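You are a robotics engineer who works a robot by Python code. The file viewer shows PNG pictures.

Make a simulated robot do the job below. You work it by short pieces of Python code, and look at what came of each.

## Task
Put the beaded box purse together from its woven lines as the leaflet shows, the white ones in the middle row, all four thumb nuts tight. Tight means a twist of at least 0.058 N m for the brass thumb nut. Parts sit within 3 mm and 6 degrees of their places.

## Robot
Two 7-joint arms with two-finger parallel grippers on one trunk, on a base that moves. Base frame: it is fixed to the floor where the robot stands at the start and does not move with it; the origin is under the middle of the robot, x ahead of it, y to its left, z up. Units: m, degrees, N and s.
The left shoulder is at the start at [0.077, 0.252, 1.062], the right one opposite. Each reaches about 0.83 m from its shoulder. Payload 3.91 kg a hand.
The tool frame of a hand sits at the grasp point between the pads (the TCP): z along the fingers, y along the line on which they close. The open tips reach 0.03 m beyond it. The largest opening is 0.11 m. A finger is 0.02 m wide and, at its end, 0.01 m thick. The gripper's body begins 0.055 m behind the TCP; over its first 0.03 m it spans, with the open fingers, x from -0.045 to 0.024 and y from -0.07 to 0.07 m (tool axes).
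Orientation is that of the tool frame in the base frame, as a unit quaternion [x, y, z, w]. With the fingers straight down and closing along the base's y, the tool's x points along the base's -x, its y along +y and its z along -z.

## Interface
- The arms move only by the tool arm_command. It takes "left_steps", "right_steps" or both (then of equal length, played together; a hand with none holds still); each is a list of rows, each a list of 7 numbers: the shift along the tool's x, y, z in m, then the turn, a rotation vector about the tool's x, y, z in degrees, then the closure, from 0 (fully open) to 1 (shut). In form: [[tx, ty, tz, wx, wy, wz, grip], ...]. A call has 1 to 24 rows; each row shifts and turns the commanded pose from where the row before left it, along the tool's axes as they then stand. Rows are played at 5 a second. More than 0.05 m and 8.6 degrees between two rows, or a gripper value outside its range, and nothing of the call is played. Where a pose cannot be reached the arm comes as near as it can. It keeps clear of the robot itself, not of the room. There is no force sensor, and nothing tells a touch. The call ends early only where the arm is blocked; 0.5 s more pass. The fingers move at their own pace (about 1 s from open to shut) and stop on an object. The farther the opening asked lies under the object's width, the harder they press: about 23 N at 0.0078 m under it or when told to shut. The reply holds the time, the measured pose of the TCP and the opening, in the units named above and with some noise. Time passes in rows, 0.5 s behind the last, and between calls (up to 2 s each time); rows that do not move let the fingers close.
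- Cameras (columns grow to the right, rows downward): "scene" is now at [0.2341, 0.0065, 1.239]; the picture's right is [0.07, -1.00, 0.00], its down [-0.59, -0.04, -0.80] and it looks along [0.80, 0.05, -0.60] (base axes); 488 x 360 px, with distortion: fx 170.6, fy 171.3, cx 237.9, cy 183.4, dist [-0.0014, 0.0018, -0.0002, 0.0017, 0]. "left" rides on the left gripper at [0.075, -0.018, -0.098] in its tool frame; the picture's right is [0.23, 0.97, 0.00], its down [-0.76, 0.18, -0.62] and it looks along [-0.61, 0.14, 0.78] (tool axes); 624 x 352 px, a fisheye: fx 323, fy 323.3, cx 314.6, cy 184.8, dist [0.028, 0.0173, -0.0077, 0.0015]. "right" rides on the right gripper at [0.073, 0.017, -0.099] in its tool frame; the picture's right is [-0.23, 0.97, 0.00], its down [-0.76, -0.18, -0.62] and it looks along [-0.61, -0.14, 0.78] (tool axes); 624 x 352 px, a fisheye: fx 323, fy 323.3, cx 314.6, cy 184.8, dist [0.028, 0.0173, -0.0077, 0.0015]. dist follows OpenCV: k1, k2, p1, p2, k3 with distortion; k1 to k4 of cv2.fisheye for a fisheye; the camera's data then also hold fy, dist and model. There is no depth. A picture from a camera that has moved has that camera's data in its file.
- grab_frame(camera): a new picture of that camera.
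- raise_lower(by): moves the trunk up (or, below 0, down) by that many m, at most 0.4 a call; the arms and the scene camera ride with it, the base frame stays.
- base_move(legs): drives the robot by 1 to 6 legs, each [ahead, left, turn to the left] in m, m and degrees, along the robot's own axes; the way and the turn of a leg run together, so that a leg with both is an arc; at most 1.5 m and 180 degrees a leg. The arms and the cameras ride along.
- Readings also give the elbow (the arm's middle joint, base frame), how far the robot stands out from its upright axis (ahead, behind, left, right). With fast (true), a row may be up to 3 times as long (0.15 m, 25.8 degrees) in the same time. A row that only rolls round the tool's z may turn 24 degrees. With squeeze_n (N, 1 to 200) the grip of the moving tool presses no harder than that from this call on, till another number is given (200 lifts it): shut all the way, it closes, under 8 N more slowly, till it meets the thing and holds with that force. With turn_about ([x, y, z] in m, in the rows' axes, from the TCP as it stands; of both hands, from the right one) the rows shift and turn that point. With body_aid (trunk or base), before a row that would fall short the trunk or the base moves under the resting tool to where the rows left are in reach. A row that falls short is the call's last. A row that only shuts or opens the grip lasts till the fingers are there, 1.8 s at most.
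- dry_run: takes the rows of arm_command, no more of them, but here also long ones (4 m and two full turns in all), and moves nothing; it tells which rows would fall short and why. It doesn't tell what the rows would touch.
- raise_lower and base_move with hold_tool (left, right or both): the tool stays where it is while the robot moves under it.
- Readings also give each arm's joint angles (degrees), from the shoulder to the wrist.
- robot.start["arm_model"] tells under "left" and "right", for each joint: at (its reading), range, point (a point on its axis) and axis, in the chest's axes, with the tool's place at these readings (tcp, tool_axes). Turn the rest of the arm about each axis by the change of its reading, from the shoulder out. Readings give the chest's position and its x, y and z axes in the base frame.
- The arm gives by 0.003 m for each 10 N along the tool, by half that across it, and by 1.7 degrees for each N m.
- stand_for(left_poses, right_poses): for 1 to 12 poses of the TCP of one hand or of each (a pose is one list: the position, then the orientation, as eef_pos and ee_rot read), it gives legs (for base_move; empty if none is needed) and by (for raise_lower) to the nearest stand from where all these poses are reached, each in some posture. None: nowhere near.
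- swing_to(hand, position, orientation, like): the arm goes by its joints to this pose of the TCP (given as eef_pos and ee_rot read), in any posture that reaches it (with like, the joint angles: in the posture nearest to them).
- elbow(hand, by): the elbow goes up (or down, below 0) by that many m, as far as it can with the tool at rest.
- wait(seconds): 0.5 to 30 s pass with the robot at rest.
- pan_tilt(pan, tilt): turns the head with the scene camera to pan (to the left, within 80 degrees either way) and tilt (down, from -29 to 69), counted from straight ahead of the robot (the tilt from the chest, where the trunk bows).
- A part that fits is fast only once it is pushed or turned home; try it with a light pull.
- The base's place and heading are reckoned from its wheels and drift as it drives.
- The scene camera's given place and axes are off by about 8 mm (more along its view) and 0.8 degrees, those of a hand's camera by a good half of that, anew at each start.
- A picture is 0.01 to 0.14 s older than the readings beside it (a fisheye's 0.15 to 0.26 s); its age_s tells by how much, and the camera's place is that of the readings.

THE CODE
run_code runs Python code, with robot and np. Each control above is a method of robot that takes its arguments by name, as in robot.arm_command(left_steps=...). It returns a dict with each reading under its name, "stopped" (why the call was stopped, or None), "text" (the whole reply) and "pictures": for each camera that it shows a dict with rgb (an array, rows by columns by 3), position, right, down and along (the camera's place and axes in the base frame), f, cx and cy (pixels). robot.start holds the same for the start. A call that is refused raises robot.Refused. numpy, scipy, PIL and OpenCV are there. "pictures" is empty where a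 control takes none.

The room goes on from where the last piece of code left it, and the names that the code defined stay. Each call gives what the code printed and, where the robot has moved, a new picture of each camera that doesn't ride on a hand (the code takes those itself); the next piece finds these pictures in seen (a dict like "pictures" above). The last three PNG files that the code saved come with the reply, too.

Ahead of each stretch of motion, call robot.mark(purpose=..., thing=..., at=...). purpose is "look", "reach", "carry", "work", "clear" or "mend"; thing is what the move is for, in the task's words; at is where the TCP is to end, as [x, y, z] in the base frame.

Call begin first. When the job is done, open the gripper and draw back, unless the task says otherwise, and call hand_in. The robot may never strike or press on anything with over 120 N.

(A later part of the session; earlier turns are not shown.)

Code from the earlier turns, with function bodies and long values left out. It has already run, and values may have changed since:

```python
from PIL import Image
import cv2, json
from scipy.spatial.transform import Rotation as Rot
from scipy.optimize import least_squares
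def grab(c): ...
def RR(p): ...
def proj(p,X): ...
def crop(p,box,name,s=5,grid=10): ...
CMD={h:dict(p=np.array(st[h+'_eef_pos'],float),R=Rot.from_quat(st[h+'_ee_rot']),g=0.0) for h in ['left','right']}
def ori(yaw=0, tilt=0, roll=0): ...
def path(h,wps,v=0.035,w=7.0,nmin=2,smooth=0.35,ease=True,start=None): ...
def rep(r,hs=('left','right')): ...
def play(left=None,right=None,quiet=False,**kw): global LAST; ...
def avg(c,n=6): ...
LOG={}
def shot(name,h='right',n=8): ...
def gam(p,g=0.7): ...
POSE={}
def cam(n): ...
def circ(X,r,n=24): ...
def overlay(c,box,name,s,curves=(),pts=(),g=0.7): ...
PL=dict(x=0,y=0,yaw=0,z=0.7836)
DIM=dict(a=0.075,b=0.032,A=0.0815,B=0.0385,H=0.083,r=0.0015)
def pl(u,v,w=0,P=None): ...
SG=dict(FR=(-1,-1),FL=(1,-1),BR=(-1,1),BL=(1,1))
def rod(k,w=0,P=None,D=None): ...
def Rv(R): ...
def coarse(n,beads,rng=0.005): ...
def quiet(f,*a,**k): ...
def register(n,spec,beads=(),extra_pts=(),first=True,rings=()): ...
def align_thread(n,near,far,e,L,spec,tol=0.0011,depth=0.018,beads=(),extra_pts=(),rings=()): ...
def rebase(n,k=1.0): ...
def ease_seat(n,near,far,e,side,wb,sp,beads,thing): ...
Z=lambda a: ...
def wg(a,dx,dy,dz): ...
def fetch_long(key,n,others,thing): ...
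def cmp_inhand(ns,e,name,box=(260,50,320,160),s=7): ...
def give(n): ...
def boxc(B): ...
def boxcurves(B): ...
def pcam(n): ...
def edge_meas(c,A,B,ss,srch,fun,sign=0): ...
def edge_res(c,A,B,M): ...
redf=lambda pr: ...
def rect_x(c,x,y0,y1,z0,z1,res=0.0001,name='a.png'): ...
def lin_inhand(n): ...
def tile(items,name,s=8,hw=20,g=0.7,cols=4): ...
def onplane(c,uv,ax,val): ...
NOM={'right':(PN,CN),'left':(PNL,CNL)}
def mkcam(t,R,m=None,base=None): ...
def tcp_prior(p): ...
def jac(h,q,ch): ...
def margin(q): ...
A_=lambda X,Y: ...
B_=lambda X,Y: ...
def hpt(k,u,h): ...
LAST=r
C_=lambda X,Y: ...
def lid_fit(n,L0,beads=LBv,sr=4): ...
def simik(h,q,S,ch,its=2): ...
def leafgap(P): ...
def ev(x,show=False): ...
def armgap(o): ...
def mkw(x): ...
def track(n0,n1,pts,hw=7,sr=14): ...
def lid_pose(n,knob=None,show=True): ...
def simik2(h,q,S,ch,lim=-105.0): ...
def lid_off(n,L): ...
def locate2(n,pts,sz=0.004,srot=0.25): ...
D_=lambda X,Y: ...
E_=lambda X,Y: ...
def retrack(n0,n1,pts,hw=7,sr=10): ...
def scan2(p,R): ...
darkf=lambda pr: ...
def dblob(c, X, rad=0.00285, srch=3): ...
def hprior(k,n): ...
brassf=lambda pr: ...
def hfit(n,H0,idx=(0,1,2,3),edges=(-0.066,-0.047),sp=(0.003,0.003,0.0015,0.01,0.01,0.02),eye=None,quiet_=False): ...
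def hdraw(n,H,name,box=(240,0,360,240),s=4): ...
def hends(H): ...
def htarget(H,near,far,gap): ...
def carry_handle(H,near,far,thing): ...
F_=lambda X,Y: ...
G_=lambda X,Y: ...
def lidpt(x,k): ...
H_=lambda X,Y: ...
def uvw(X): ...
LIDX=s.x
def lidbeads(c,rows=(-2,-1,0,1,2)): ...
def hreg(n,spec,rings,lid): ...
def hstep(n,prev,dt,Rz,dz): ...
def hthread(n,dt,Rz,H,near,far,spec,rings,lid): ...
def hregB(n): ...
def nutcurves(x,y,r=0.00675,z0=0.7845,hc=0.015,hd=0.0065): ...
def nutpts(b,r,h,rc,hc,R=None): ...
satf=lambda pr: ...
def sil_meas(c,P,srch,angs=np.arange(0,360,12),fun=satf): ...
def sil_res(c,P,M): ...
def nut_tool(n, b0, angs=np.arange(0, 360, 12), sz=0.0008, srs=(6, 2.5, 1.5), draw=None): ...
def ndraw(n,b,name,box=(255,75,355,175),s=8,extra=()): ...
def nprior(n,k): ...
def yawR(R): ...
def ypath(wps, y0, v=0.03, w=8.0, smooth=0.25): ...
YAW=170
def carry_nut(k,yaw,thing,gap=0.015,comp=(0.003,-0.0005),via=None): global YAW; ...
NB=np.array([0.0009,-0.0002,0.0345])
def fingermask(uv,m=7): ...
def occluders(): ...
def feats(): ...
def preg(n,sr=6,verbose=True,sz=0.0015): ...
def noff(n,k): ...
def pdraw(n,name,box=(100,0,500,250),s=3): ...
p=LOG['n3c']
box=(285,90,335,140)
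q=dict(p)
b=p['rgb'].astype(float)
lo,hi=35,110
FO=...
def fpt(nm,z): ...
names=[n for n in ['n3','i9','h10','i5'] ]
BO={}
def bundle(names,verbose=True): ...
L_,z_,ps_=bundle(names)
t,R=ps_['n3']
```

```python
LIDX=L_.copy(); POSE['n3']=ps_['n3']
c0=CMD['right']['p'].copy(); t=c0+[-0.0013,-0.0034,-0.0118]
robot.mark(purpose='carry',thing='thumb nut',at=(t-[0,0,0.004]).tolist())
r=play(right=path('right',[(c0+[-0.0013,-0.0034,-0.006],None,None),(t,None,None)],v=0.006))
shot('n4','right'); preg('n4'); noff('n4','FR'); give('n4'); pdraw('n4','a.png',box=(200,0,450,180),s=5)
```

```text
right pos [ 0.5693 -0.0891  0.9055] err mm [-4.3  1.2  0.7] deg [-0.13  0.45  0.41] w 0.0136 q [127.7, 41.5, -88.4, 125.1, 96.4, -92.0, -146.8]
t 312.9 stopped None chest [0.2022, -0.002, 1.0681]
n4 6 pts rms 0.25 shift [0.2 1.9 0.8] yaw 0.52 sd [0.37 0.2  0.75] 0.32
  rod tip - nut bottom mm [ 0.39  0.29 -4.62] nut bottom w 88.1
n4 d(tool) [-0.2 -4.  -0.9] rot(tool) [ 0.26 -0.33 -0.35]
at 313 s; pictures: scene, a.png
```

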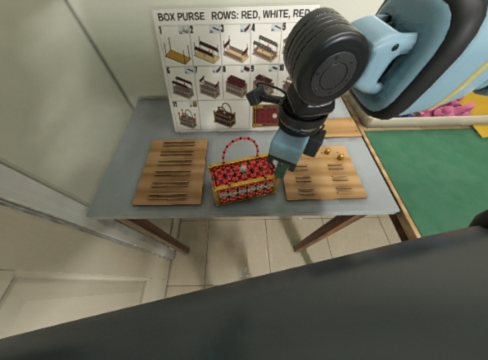

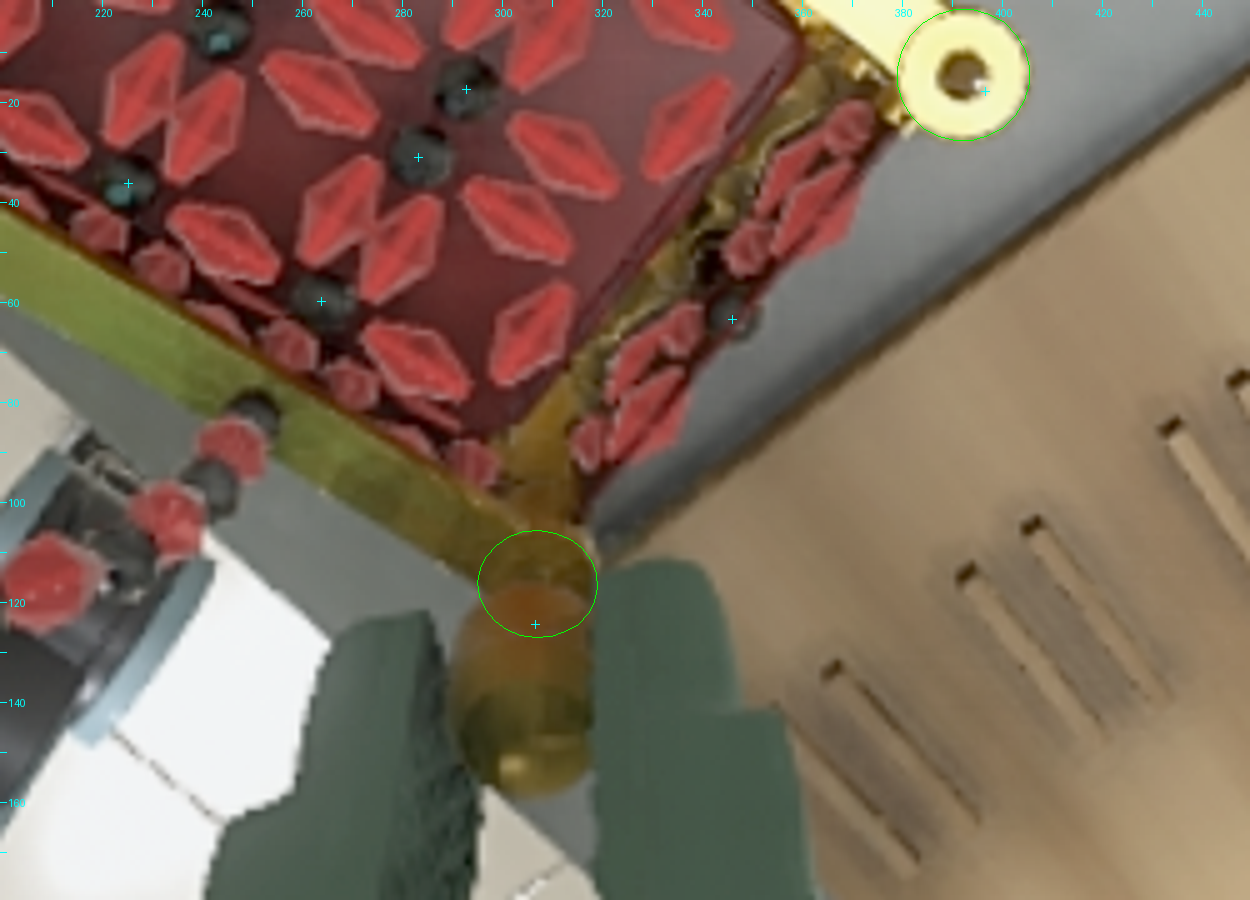

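```python
c0=CMD['right']['p'].copy(); t=c0+[0.0003,0.0002,-0.0075]
robot.mark(purpose='work',thing='thumb nut',at=t.tolist())
r=play(right=path('right',[(t,None,None)],v=0.003))
shot('n5','right'); preg('n5'); noff('n5','FR'); give('n5'); pdraw('n5','a.png',box=(200,0,450,180),s=5)
```

```text
right pos [ 0.5715 -0.088   0.898 ] err mm [-2.4  2.1  0.7] deg [-0.03  0.51  0.26] w 0.0136 q [126.9, 41.5, -88.8, 125.1, 95.4, -91.5, -146.8]
t 314.1 stopped None chest [0.2023, -0.002, 1.0681]
n5 7 pts rms 0.56 shift [0.  2.5 1.9] yaw 0.15 sd [0.36 0.18 0.69] 0.32
  rod tip - nut bottom mm [-0.18 -0.29  1.87] nut bottom w 81.6
n5 d(tool) [-0.1 -3.4 -0.8] rot(tool) [ 0.33 -0.31 -0.3 ]
at 314 s; pictures: scene, a.png
```

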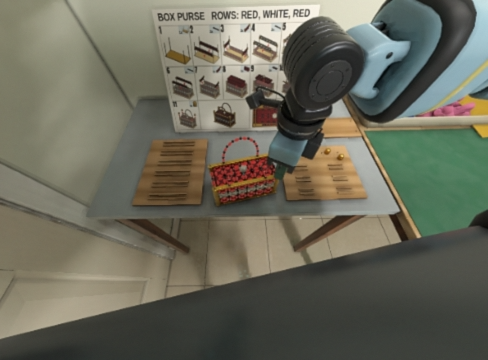

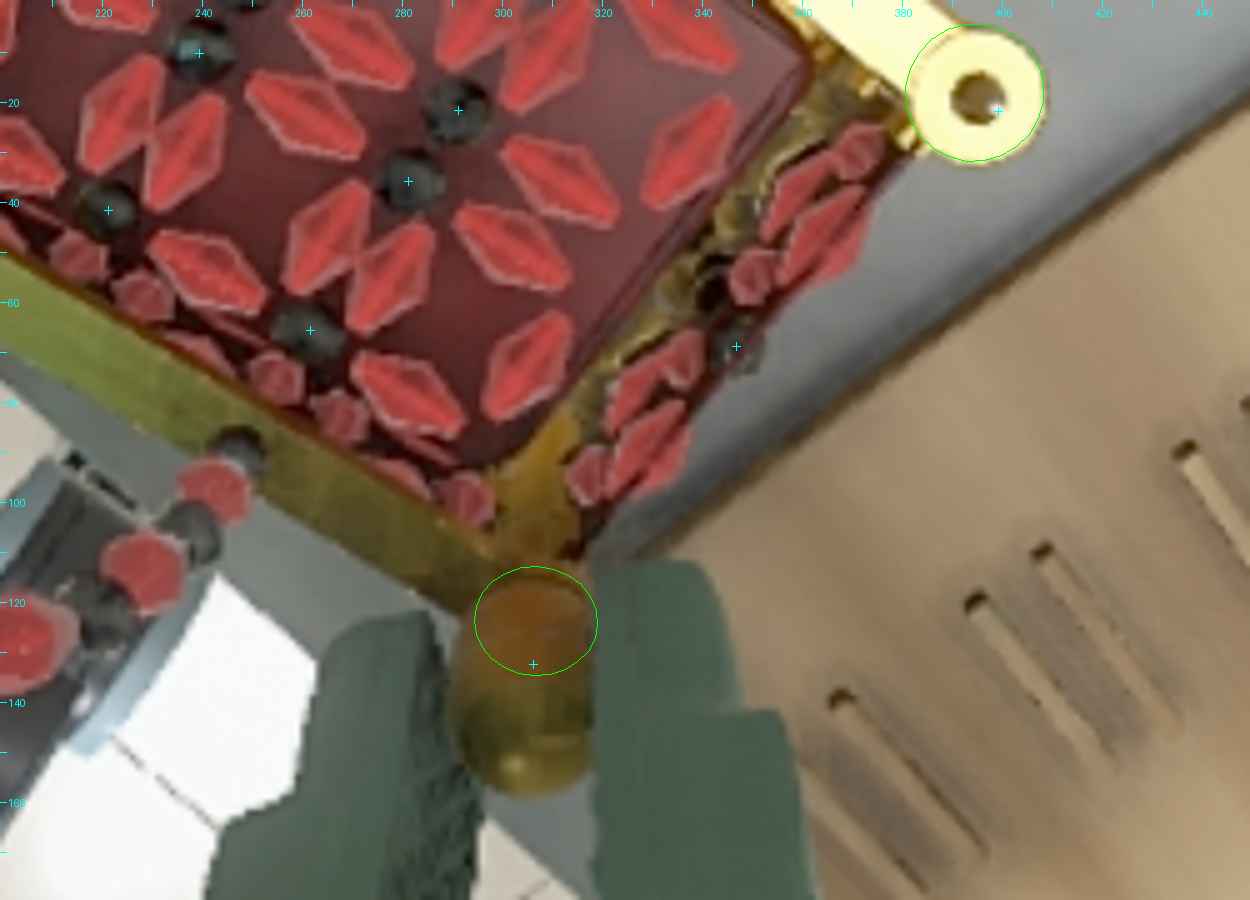

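```python
c0=CMD['right']['p'].copy(); t=c0+[0.0,-0.0003,-0.0035]
robot.mark(purpose='work',thing='thumb nut',at=t.tolist())
r=play(right=path('right',[(t,None,None)],v=0.003))
shot('n6','right'); preg('n6'); noff('n6','FR'); give('n6'); pdraw('n6','a.png',box=(200,0,450,180),s=5)
```

```text
right pos [ 0.5694 -0.0888  0.8945] err mm [-4.5  1.6  0.7] deg [-0.23  0.4   0.36] w 0.0136 q [126.5, 41.5, -89.1, 125.2, 94.9, -91.3, -146.8]
t 314.9 stopped None chest [0.202, -0.002, 1.0682]
n6 7 pts rms 0.42 shift [1.1 2.2 2.2] yaw 0.14 sd [0.35 0.17 0.67] 0.31
  rod tip - nut bottom mm [-0.12 -0.38  5.1 ] nut bottom w 78.4
n6 d(tool) [-0.2 -5.4 -0.7] rot(tool) [ 0.2  -0.36 -0.36]
at 315 s; pictures: scene, a.png
```

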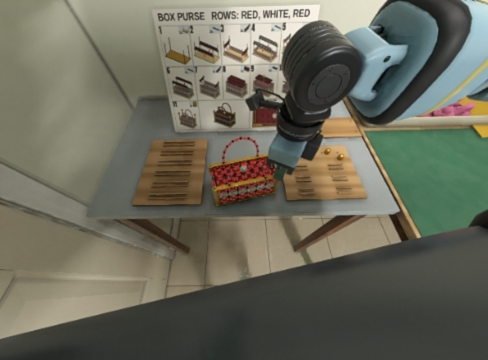

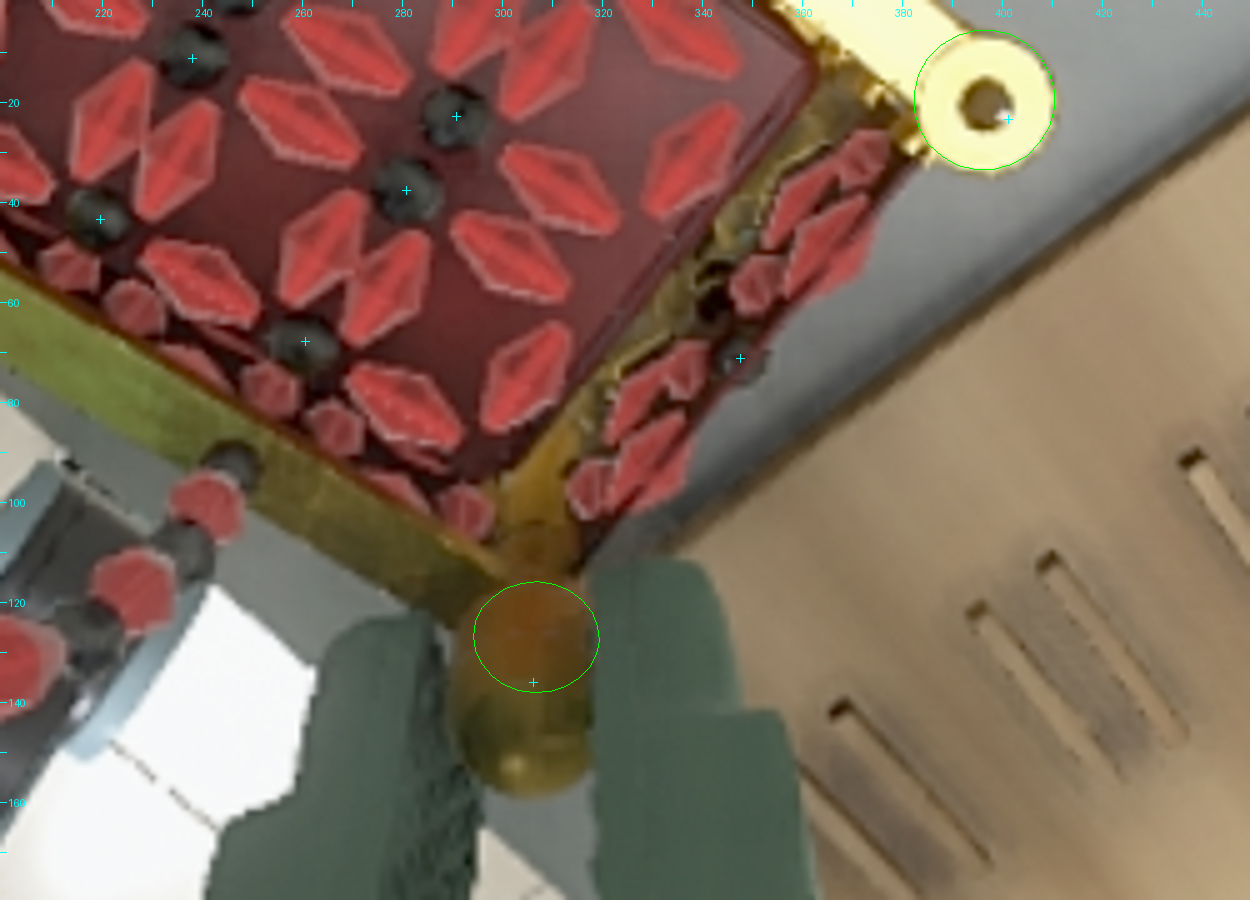

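```python
c0=CMD['right']['p'].copy(); t=c0+[0.0,-0.0003,-0.0025]
robot.mark(purpose='work',thing='thumb nut',at=t.tolist())
r=play(right=path('right',[(t,None,None)],v=0.003))
shot('n7','right'); preg('n7'); noff('n7','FR'); give('n7'); pdraw('n7','a.png',box=(200,0,450,180),s=5)
```

```text
right pos [ 0.5693 -0.0889  0.8945] err mm [-4.6  1.8  3.2] deg [-0.07  0.35  0.36] w 0.0136 q [128.1, 41.6, -90.0, 125.3, 95.6, -90.6, -146.8]
t 315.9 stopped None chest [0.2033, -0.0019, 1.066]
n7 7 pts rms 0.21 shift [1.  2.7 1.9] yaw 0.52 sd [0.34 0.17 0.66] 0.29
  rod tip - nut bottom mm [-0.35 -0.53  5.91] nut bottom w 77.6
n7 d(tool) [ 0.  -4.8 -3.7] rot(tool) [ 0.2  -0.24 -0.35]
at 316 s; pictures: scene, a.png
```

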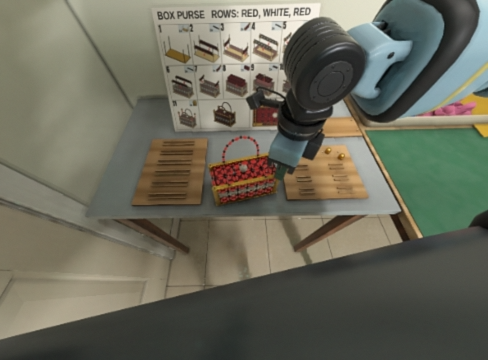

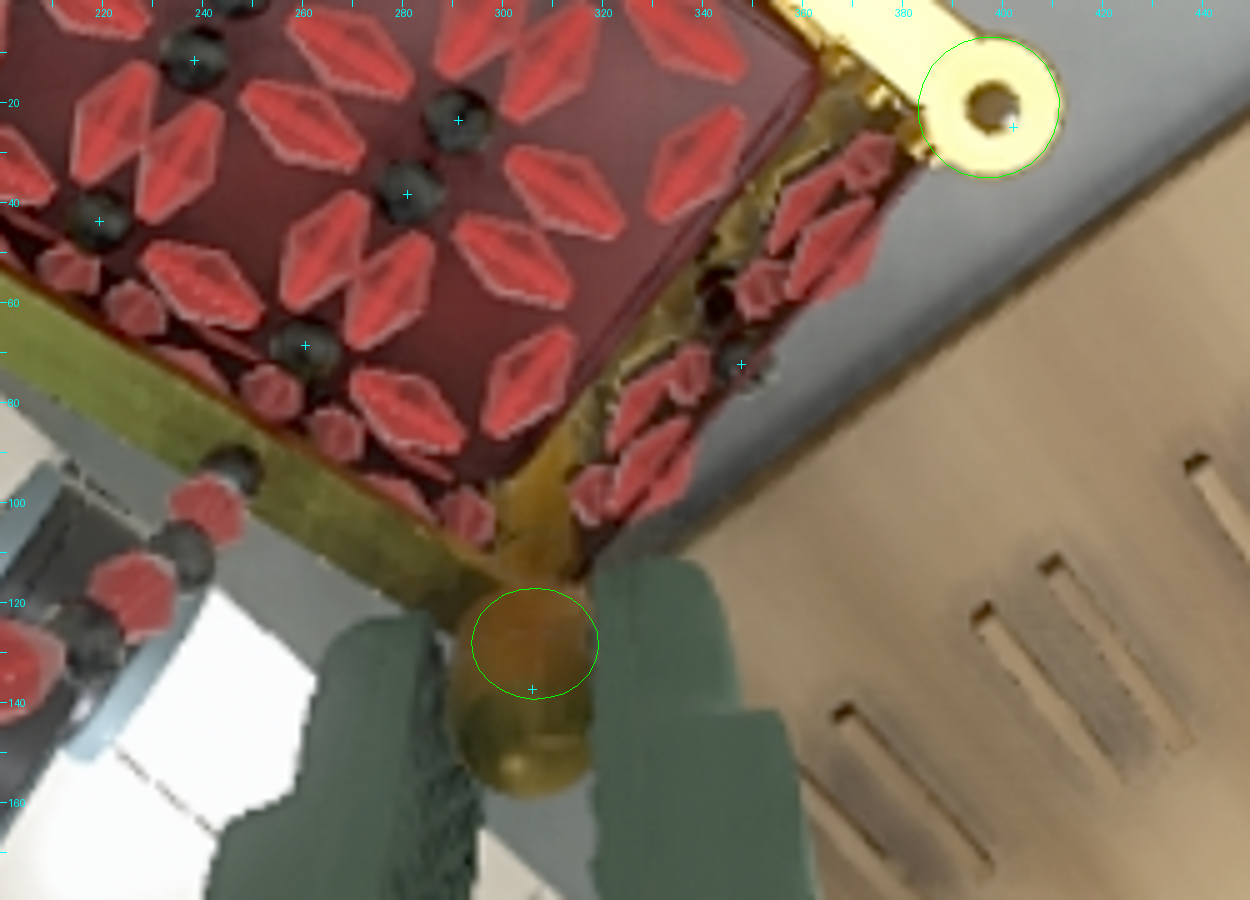

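```python
def roll(deg,step=20,**kw):
    global YAW,LAST
    n=int(np.ceil(abs(deg)/step)); g=CMD['right']['g']
    r=robot.arm_command(right_steps=[[0,0,0,0,0,deg/n,g]]*n,**kw); LAST=r
    YAW-=deg; CMD['right']=dict(p=CMD['right']['p'],R=ori(YAW),g=g)
    if r['stopped']: print('STOPPED',r['text'])
    rep(r,['right']); return r
S0=avg('scene')
robot.mark(purpose='work',thing='thumb nut',at=CMD['right']['p'].tolist())
r=roll(60,15)
shot('n8','right'); preg('n8'); noff('n8','FR'); give('n8'); pdraw('n8','a.png',box=(100,0,450,220),s=4)
```

```text
scene pos sd mm [0. 0. 0.] img sd 0.6650781809738646
right pos [ 0.5678 -0.0879  0.895 ] err mm [-6.1  2.8  3.7] deg [ 0.11 -0.11  0.57] w 0.0136 q [130.4, 41.6, -91.4, 125.8, 96.5, -89.4, -86.7]
t 317.1 stopped None chest [0.2037, 0.0002, 1.061]
n8 18 pts rms 0.54 shift [0.6 2.7 0.8] yaw 1.26 sd [0.26 0.24 0.49] 0.13
  rod tip - nut bottom mm [-0.05 -0.44  6.58] nut bottom w 76.9
n8 d(tool) [-5.4 -3.2 -4.3] rot(tool) [ 0.14  0.11 -0.59]
at 317 s; pictures: scene, a.png
```

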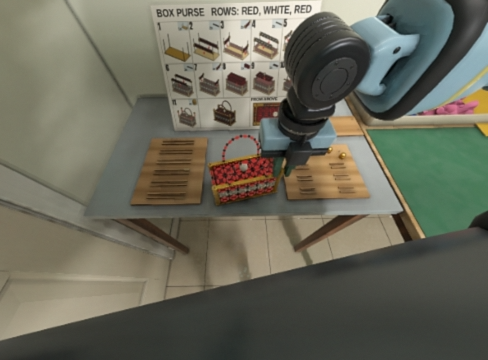

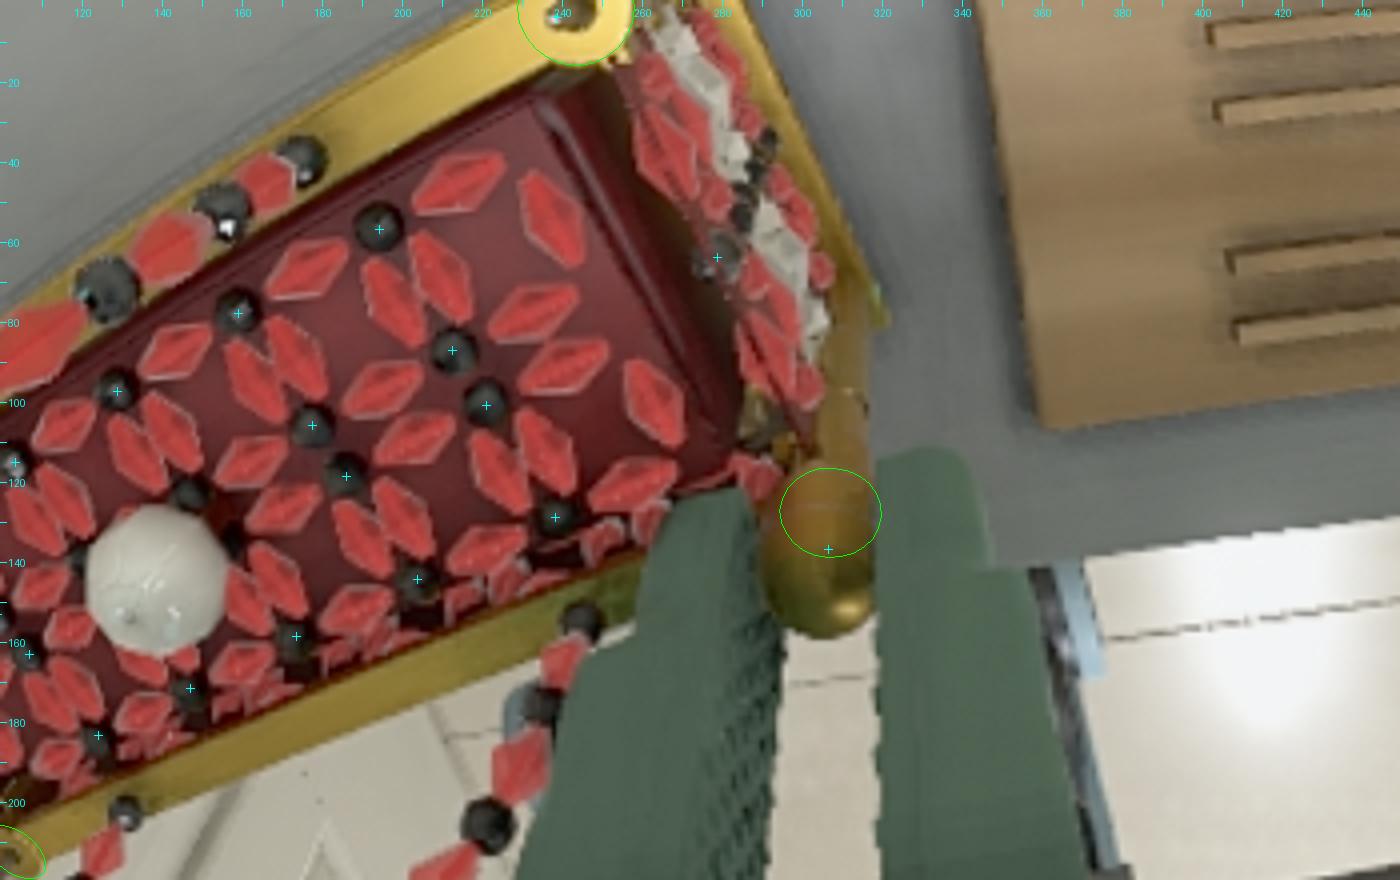

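```python
r=roll(100,20)
shot('n9','right'); preg('n9'); noff('n9','FR'); give('n9'); pdraw('n9','a.png',box=(0,0,450,300),s=3)
```

```text
right pos [ 0.5702 -0.0871  0.8938] err mm [-3.7  3.6  2.5] deg [0.   0.   0.51] w 0.0136 q [132.8, 41.4, -94.8, 125.5, 97.1, -87.0, 12.9]
t 318.5 stopped None chest [0.2034, -0.0022, 1.063]
few points 0
  rod tip - nut bottom mm [0.3  2.88 8.45] nut bottom w 75.1
n9 d(tool) [-3.4  4.2 -2.8] rot(tool) [-0.05 -0.03 -0.46]
at 319 s; pictures: scene, a.png
```

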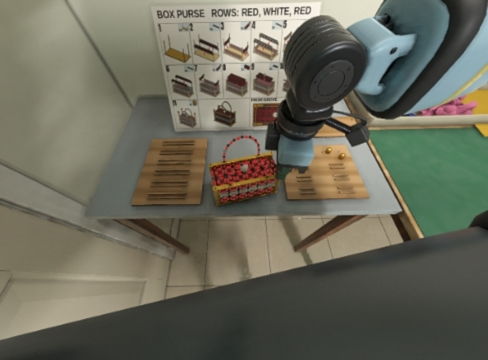

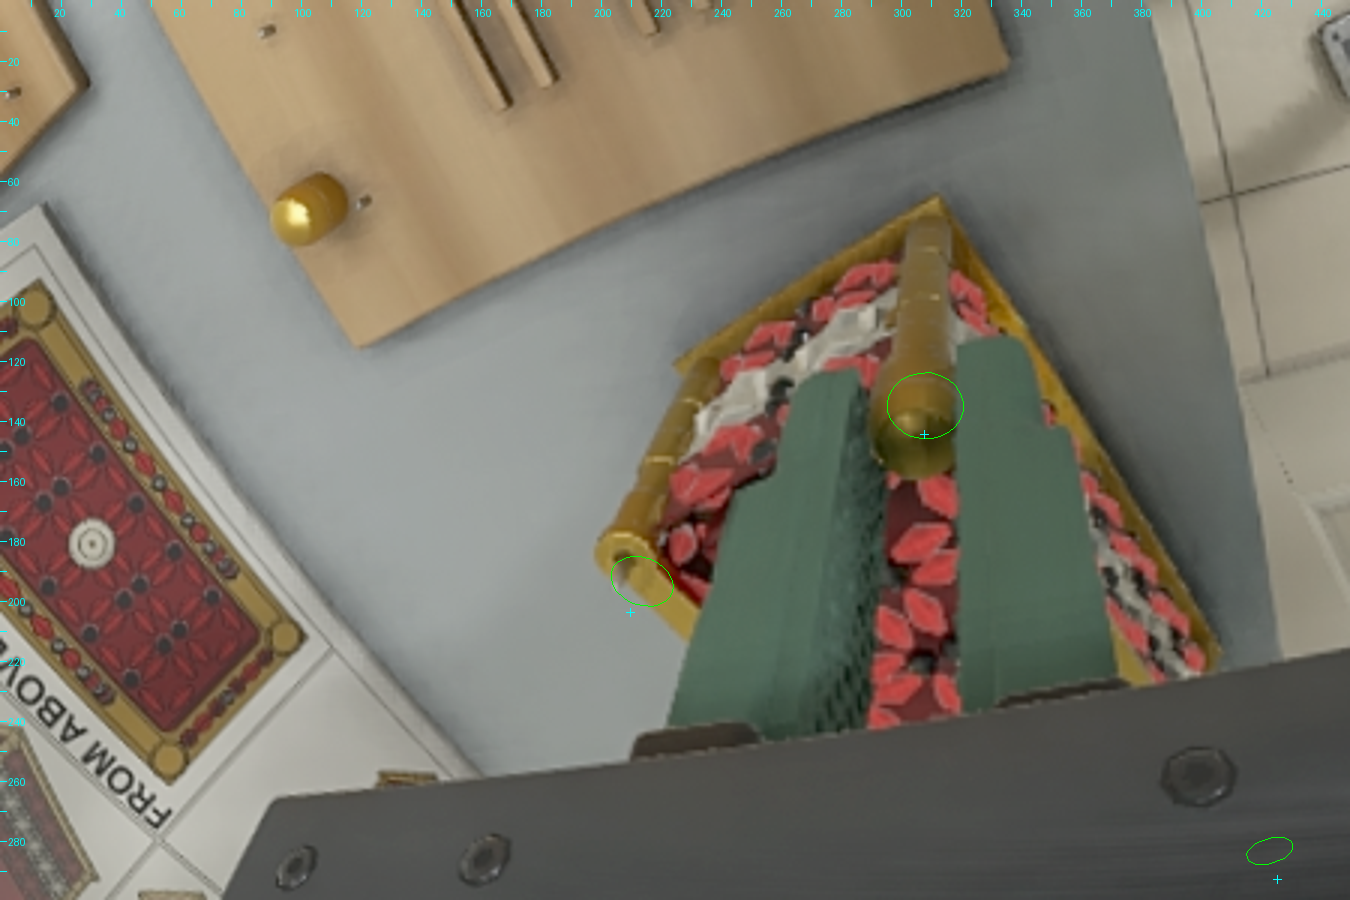

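```python
tile([(LOG['n9'],(312,68)),(LOG['n9'],(226,121)),(LOG['n9'],(403,215)),(LOG['n9'],(208,186))],'a.png',s=8,hw=20)
crop(gam(LOG['n9'],0.8),(280,60,335,165),'b.png',9,grid=5)
```

```text
at 319 s; pictures: a.png, b.png
```

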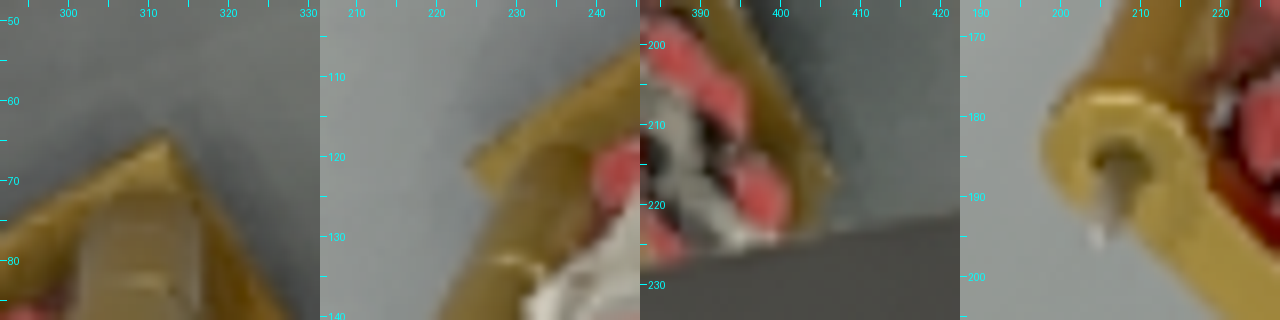

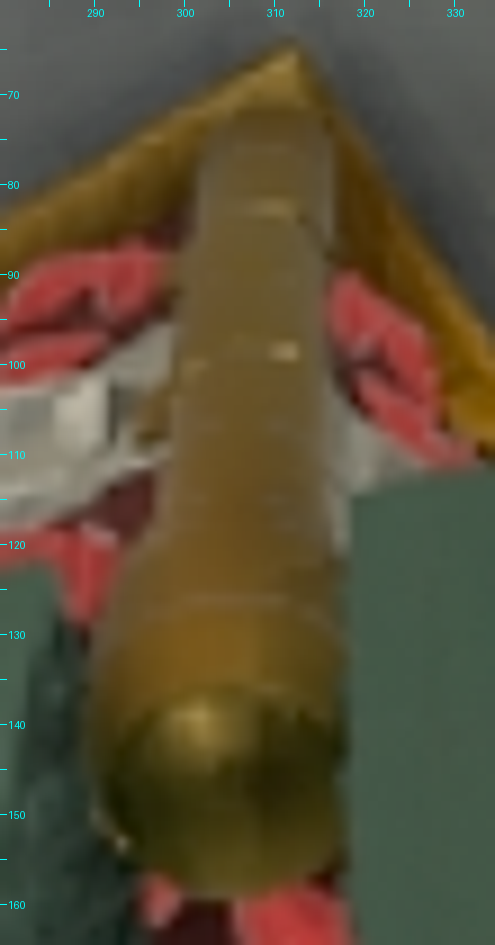

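```python
def corner(k,w=0): return pl(SG[k][0]*DIM['A'],SG[k][1]*DIM['B'],w)
def mreg(n,pts,sz=0.0015,syaw=10):
    p=LOG[n]; t0,R0_=tcp_prior(p)
    def pose(x): return t0+x[:3],Rot.from_rotvec(x[3:])*R0_
    def f(x):
        c=mkcam(*pose(x),base=p); return np.r_[np.concatenate([(proj(c,X)[0]-np.array(uv))/s for X,uv,s in pts]),x[:2]/0.01,x[2]/sz,x[3:5]/np.radians(.2),x[5]/np.radians(syaw)]
    s=least_squares(f,np.zeros(6),x_scale=1e-3); POSE[n]=pose(s.x); sd=np.sqrt(np.diag(np.linalg.inv(s.jac.T@s.jac))); LOG[n]['dyaw']=np.degrees(s.x[5])
    print(n,'shift',np.round(s.x[:3]*1e3,2),np.round(np.degrees(s.x[3:]),2),'sd',np.round(sd[:3]*1e3,2),'res',np.round(s.fun[:-6],1))
mreg('n9',[(corner('FR',-0.001),(312,64.5),1),(corner('BR',-0.001),(223.5,121),1),(corner('FL',-0.001),(407,217),1),(rod('BR',0.075),(207.5,185.5),0.7)]); noff('n9','FR')
```

```text
n9 shift [-0.07  2.86  0.39] [-0.17 -0.04  2.33] sd [0.66 0.59 0.85] res [-0.1 -0.6  0.  -1.1 -0.7 -0.4  0.3  1.1]
  rod tip - nut bottom mm [0.32 0.11 8.06] nut bottom w 75.4
at 319 s; pictures: none, as the robot has not moved
```

```python
r=roll(20,10)
shot('n10','right'); give('n10')
POSE['n10']=(POSE['n9'][0],Rot.from_euler('z',-20,degrees=True)*POSE['n9'][1])
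overlay(cam('n10'),(100,30,450,280),'a.png',4,[circ(rod(k,0.075),0.006) for k in SG],[corner(k,-0.001) for k in SG])
```

```text
right pos [ 0.57   -0.0875  0.8938] err mm [-3.9  3.2  2.5] deg [0.1  0.06 0.67] w 0.0136 q [132.7, 41.5, -94.7, 125.5, 97.1, -87.0, 32.7]
t 319.4 stopped None chest [0.2034, -0.0024, 1.063]
n10 d(tool) [-0.5  4.6 -2.8] rot(tool) [-0.1  -0.13 -0.63]
at 319 s; pictures: scene, a.png
```

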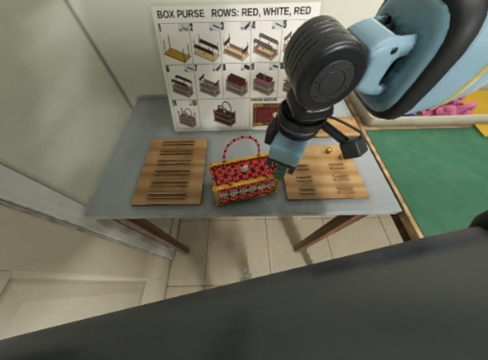

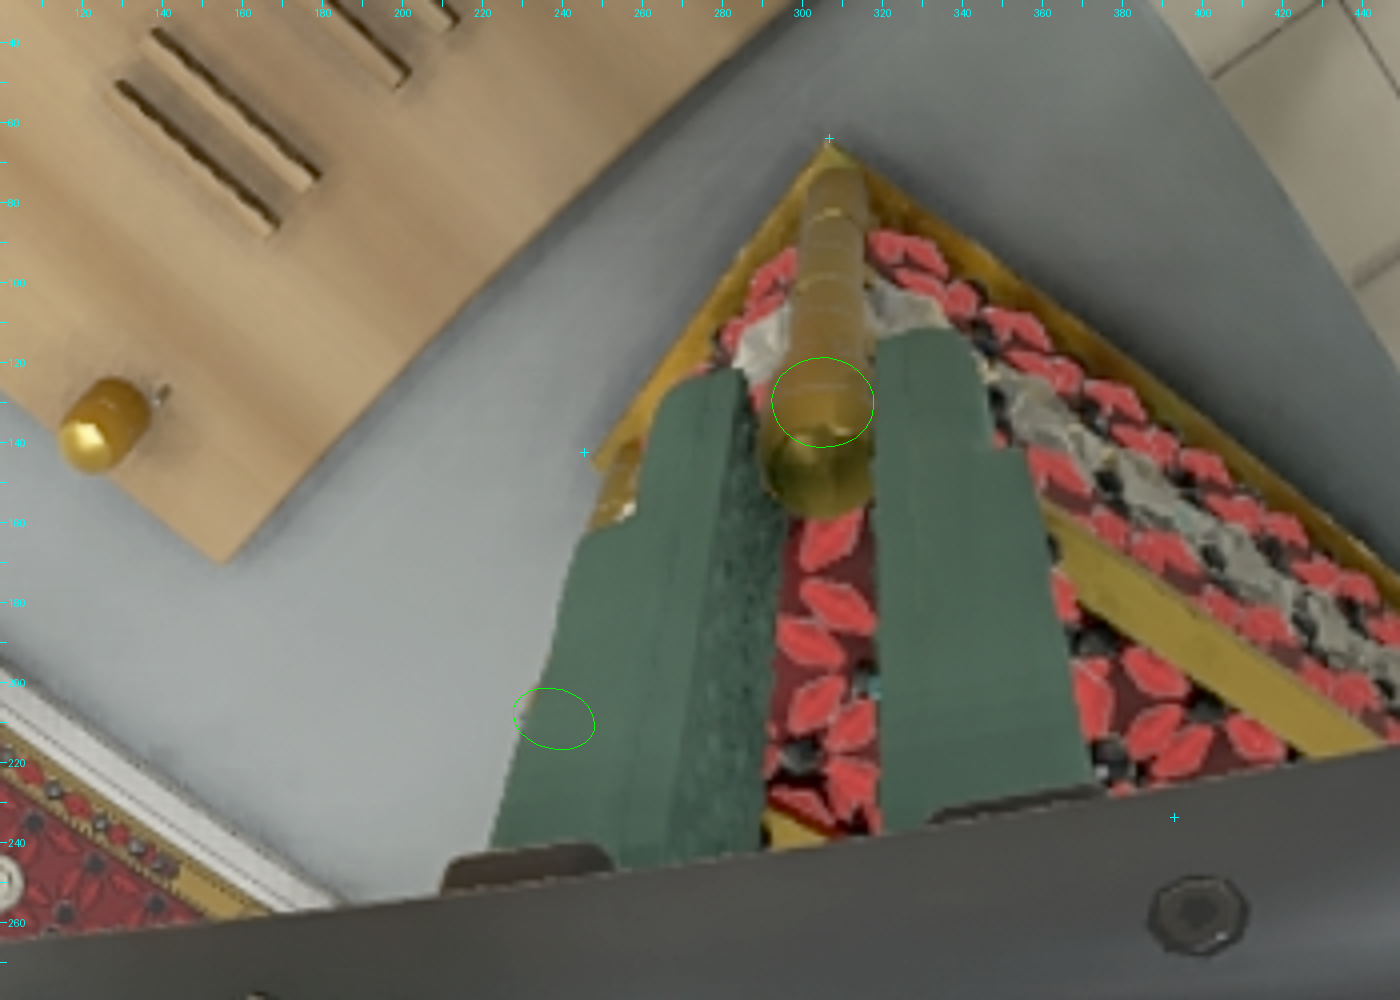

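```python
def prect(p,P=None,w=0.071,res=0.001,U=(-0.10,0.10),V=(-0.06,0.06)):
    us=np.arange(U[0],U[1]+1e-9,res); vs=np.arange(V[0],V[1]+1e-9,res); o=pl(0,0,w,P); eu=pl(1,0,w,P)-o; ev=pl(0,1,w,P)-o
    X=o+us[None,:,None]*eu+vs[:,None,None]*ev; uv=proj(p,X.reshape(-1,3)).reshape(len(vs),len(us),2).astype(np.float32)
    return cv2.remap(p['rgb'],uv[...,0],uv[...,1],cv2.INTER_CUBIC),us,vs
def sfit(p,ref,Pref,P0=None,ur=(-0.045,0.08),verbose=True):
    A,us,vs=prect(ref,Pref); m=(us[None,:]>ur[0])&(us[None,:]<ur[1])&(np.abs(vs[:,None])<0.037); a=A[m].astype(float); P0=P0 or Pref
    def mk(x): return dict(x=P0['x']+x[0],y=P0['y']+x[1],yaw=P0['yaw']+np.degrees(x[2]),z=P0['z'])
    pf=dict(p); pf['rgb']=p['rgb'].astype(np.float32)
    def f(x):
        b=prect(pf,mk(x))[0][m].astype(float); b=b*(a.mean(0)/b.mean(0)); return (b-a).ravel()/10
    def jac(x):
        h=np.array([5e-4,5e-4,0.01]); return np.array([(f(x+np.eye(3)[i]*h[i])-f(x-np.eye(3)[i]*h[i]))/(2*h[i]) for i in range(3)]).T
    s=least_squares(f,np.zeros(3),jac=jac,x_scale=[1e-3,1e-3,0.02],loss='soft_l1',max_nfev=25); P=mk(s.x)
    if verbose: print('purse d mm',np.round([(P['x']-Pref['x'])*1e3,(P['y']-Pref['y'])*1e3],1),'dyaw %.2f'%(P['yaw']-Pref['yaw']),'rms %.1f'%(10*np.sqrt((s.fun**2).mean())))
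    return P
PL0=dict(PL); S1=avg('scene'); P1=sfit(S1,S0,PL0)
Image.fromarray(np.vstack([prect(S0,PL0)[0],prect(S1,P1)[0]])).resize((201*4,242*4),Image.BICUBIC).save('a.png')
for n in ['n5','n6','n7','n8','n9','n10']:
    p=LOG[n]; P_,C_=NOM['right']; Rc=Rot.from_matrix(RR(p)@C_.T); print(n,np.round(p['position']-Rc.apply(P_),4),p['tcp'])
```

```text
scene pos sd mm [0. 0. 0.] img sd 0.665462504851602
purse d mm [-0.8 -1.4] dyaw -0.29 rms 9.4
n5 [ 0.5703 -0.0891  0.8982] [ 0.5715 -0.088   0.898 ]
n6 [ 0.5688 -0.087   0.8946] [ 0.5694 -0.0888  0.8945]
n7 [ 0.5701 -0.0877  0.8955] [ 0.5693 -0.0889  0.8945]
n8 [ 0.5692 -0.0872  0.8962] [ 0.5678 -0.0879  0.895 ]
n9 [ 0.5705 -0.0863  0.8944] [ 0.5702 -0.0871  0.8938]
n10 [ 0.5704 -0.0885  0.8943] [ 0.57   -0.0875  0.8938]
at 319 s; pictures: a.png
```

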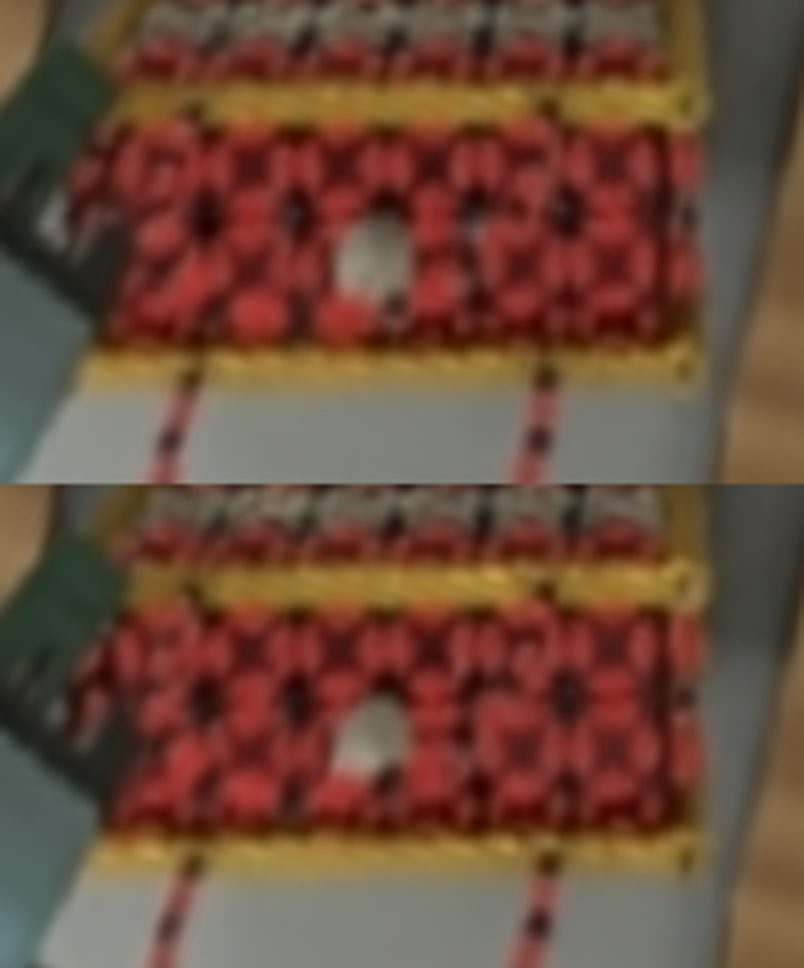

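```python
def savg(n=4):
    ps=[grab('scene') for i in range(n)]; p=dict(ps[-1]); p['rgb']=np.mean([q['rgb'].astype(float) for q in ps],0).round().astype(np.uint8); return p
PC=P1
for i in range(3):
    r=roll(40,20); Pn=sfit(savg(),S0,PL0,PC); d=Pn['yaw']-PC['yaw']; PC=Pn
    shot('n1%d'%(i+1),'right')
    if abs(d)>2.5: break
crop(gam(LOG['n1%d'%(i+1)],0.7),(150,0,550,260),'a.png',3,grid=10); print(YAW)
```

```text
right pos [ 0.5695 -0.0883  0.8944] err mm [-4.4  2.4  3.1] deg [-0.04  0.23  0.28] w 0.0136 q [135.6, 41.4, -97.3, 125.5, 98.5, -85.4, 72.6]
t 320.3 stopped None chest [0.2041, -0.0025, 1.0601]
purse d mm [-0.7 -2.4] dyaw -0.79 rms 7.6
right pos [ 0.5701 -0.0897  0.8944] err mm [-3.8  1.   3.1] deg [0.06 0.34 0.42] w 0.0136 q [135.7, 41.3, -99.0, 125.3, 98.2, -84.1, 112.1]
t 321.2 stopped None chest [0.2032, -0.0016, 1.0658]
purse d mm [-1.1 -2.2] dyaw -0.75 rms 7.0
right pos [ 0.5698 -0.0907  0.8948] err mm [-4.1  0.   3.5] deg [-0.4   0.23  0.41] w 0.0136 q [137.4, 40.9, -100.8, 125.3, 98.9, -83.2, 152.0]
t 322.0 stopped None chest [0.2029, -0.0017, 1.0653]
purse d mm [-0.8 -2.3] dyaw -0.65 rms 6.2
-60
at 322 s; pictures: scene, a.png
```

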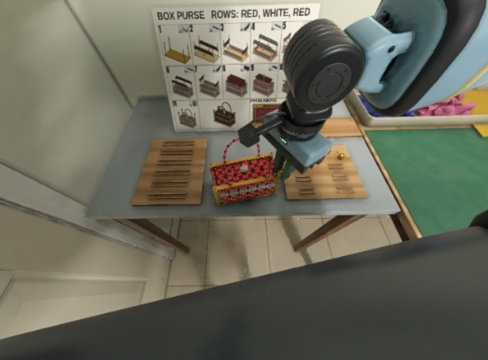

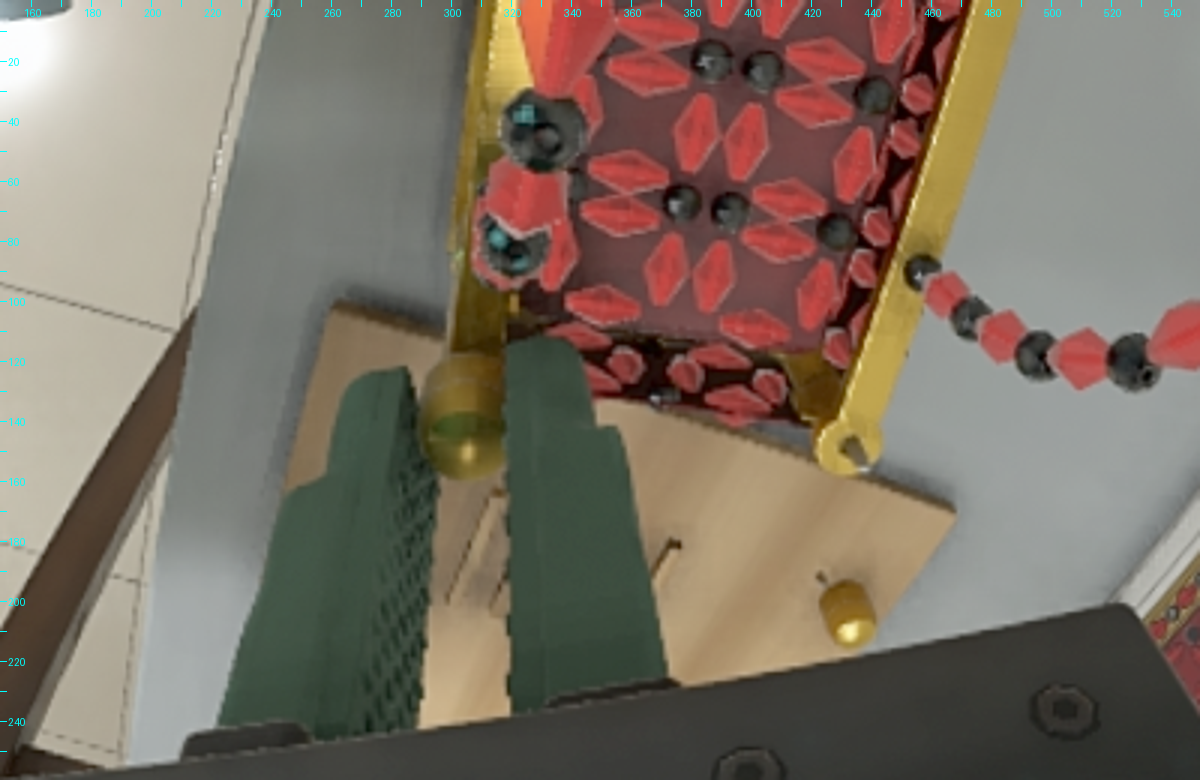

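```python
PL.update(PC)
preg('n13',sr=8); noff('n13','FR'); pdraw('n13','a.png',box=(270,40,470,190),s=7)
crop(gam(LOG['n13'],0.8),(412,128,452,168),'b.png',20,grid=5)
tile([(LOG[n],(305,138)) for n in ['n6','n7','n8','n9','n10','n11','n12','n13']],'c.png',s=6,hw=28)
```

```text
n13 7 pts rms 0.72 shift [0.4 2.4 0.7] yaw 1.65 sd [0.47 0.29 0.86] 0.42
  rod tip - nut bottom mm [-0.62 -0.33  7.43] nut bottom w 76.1
at 322 s; pictures: a.png, b.png, c.png
```

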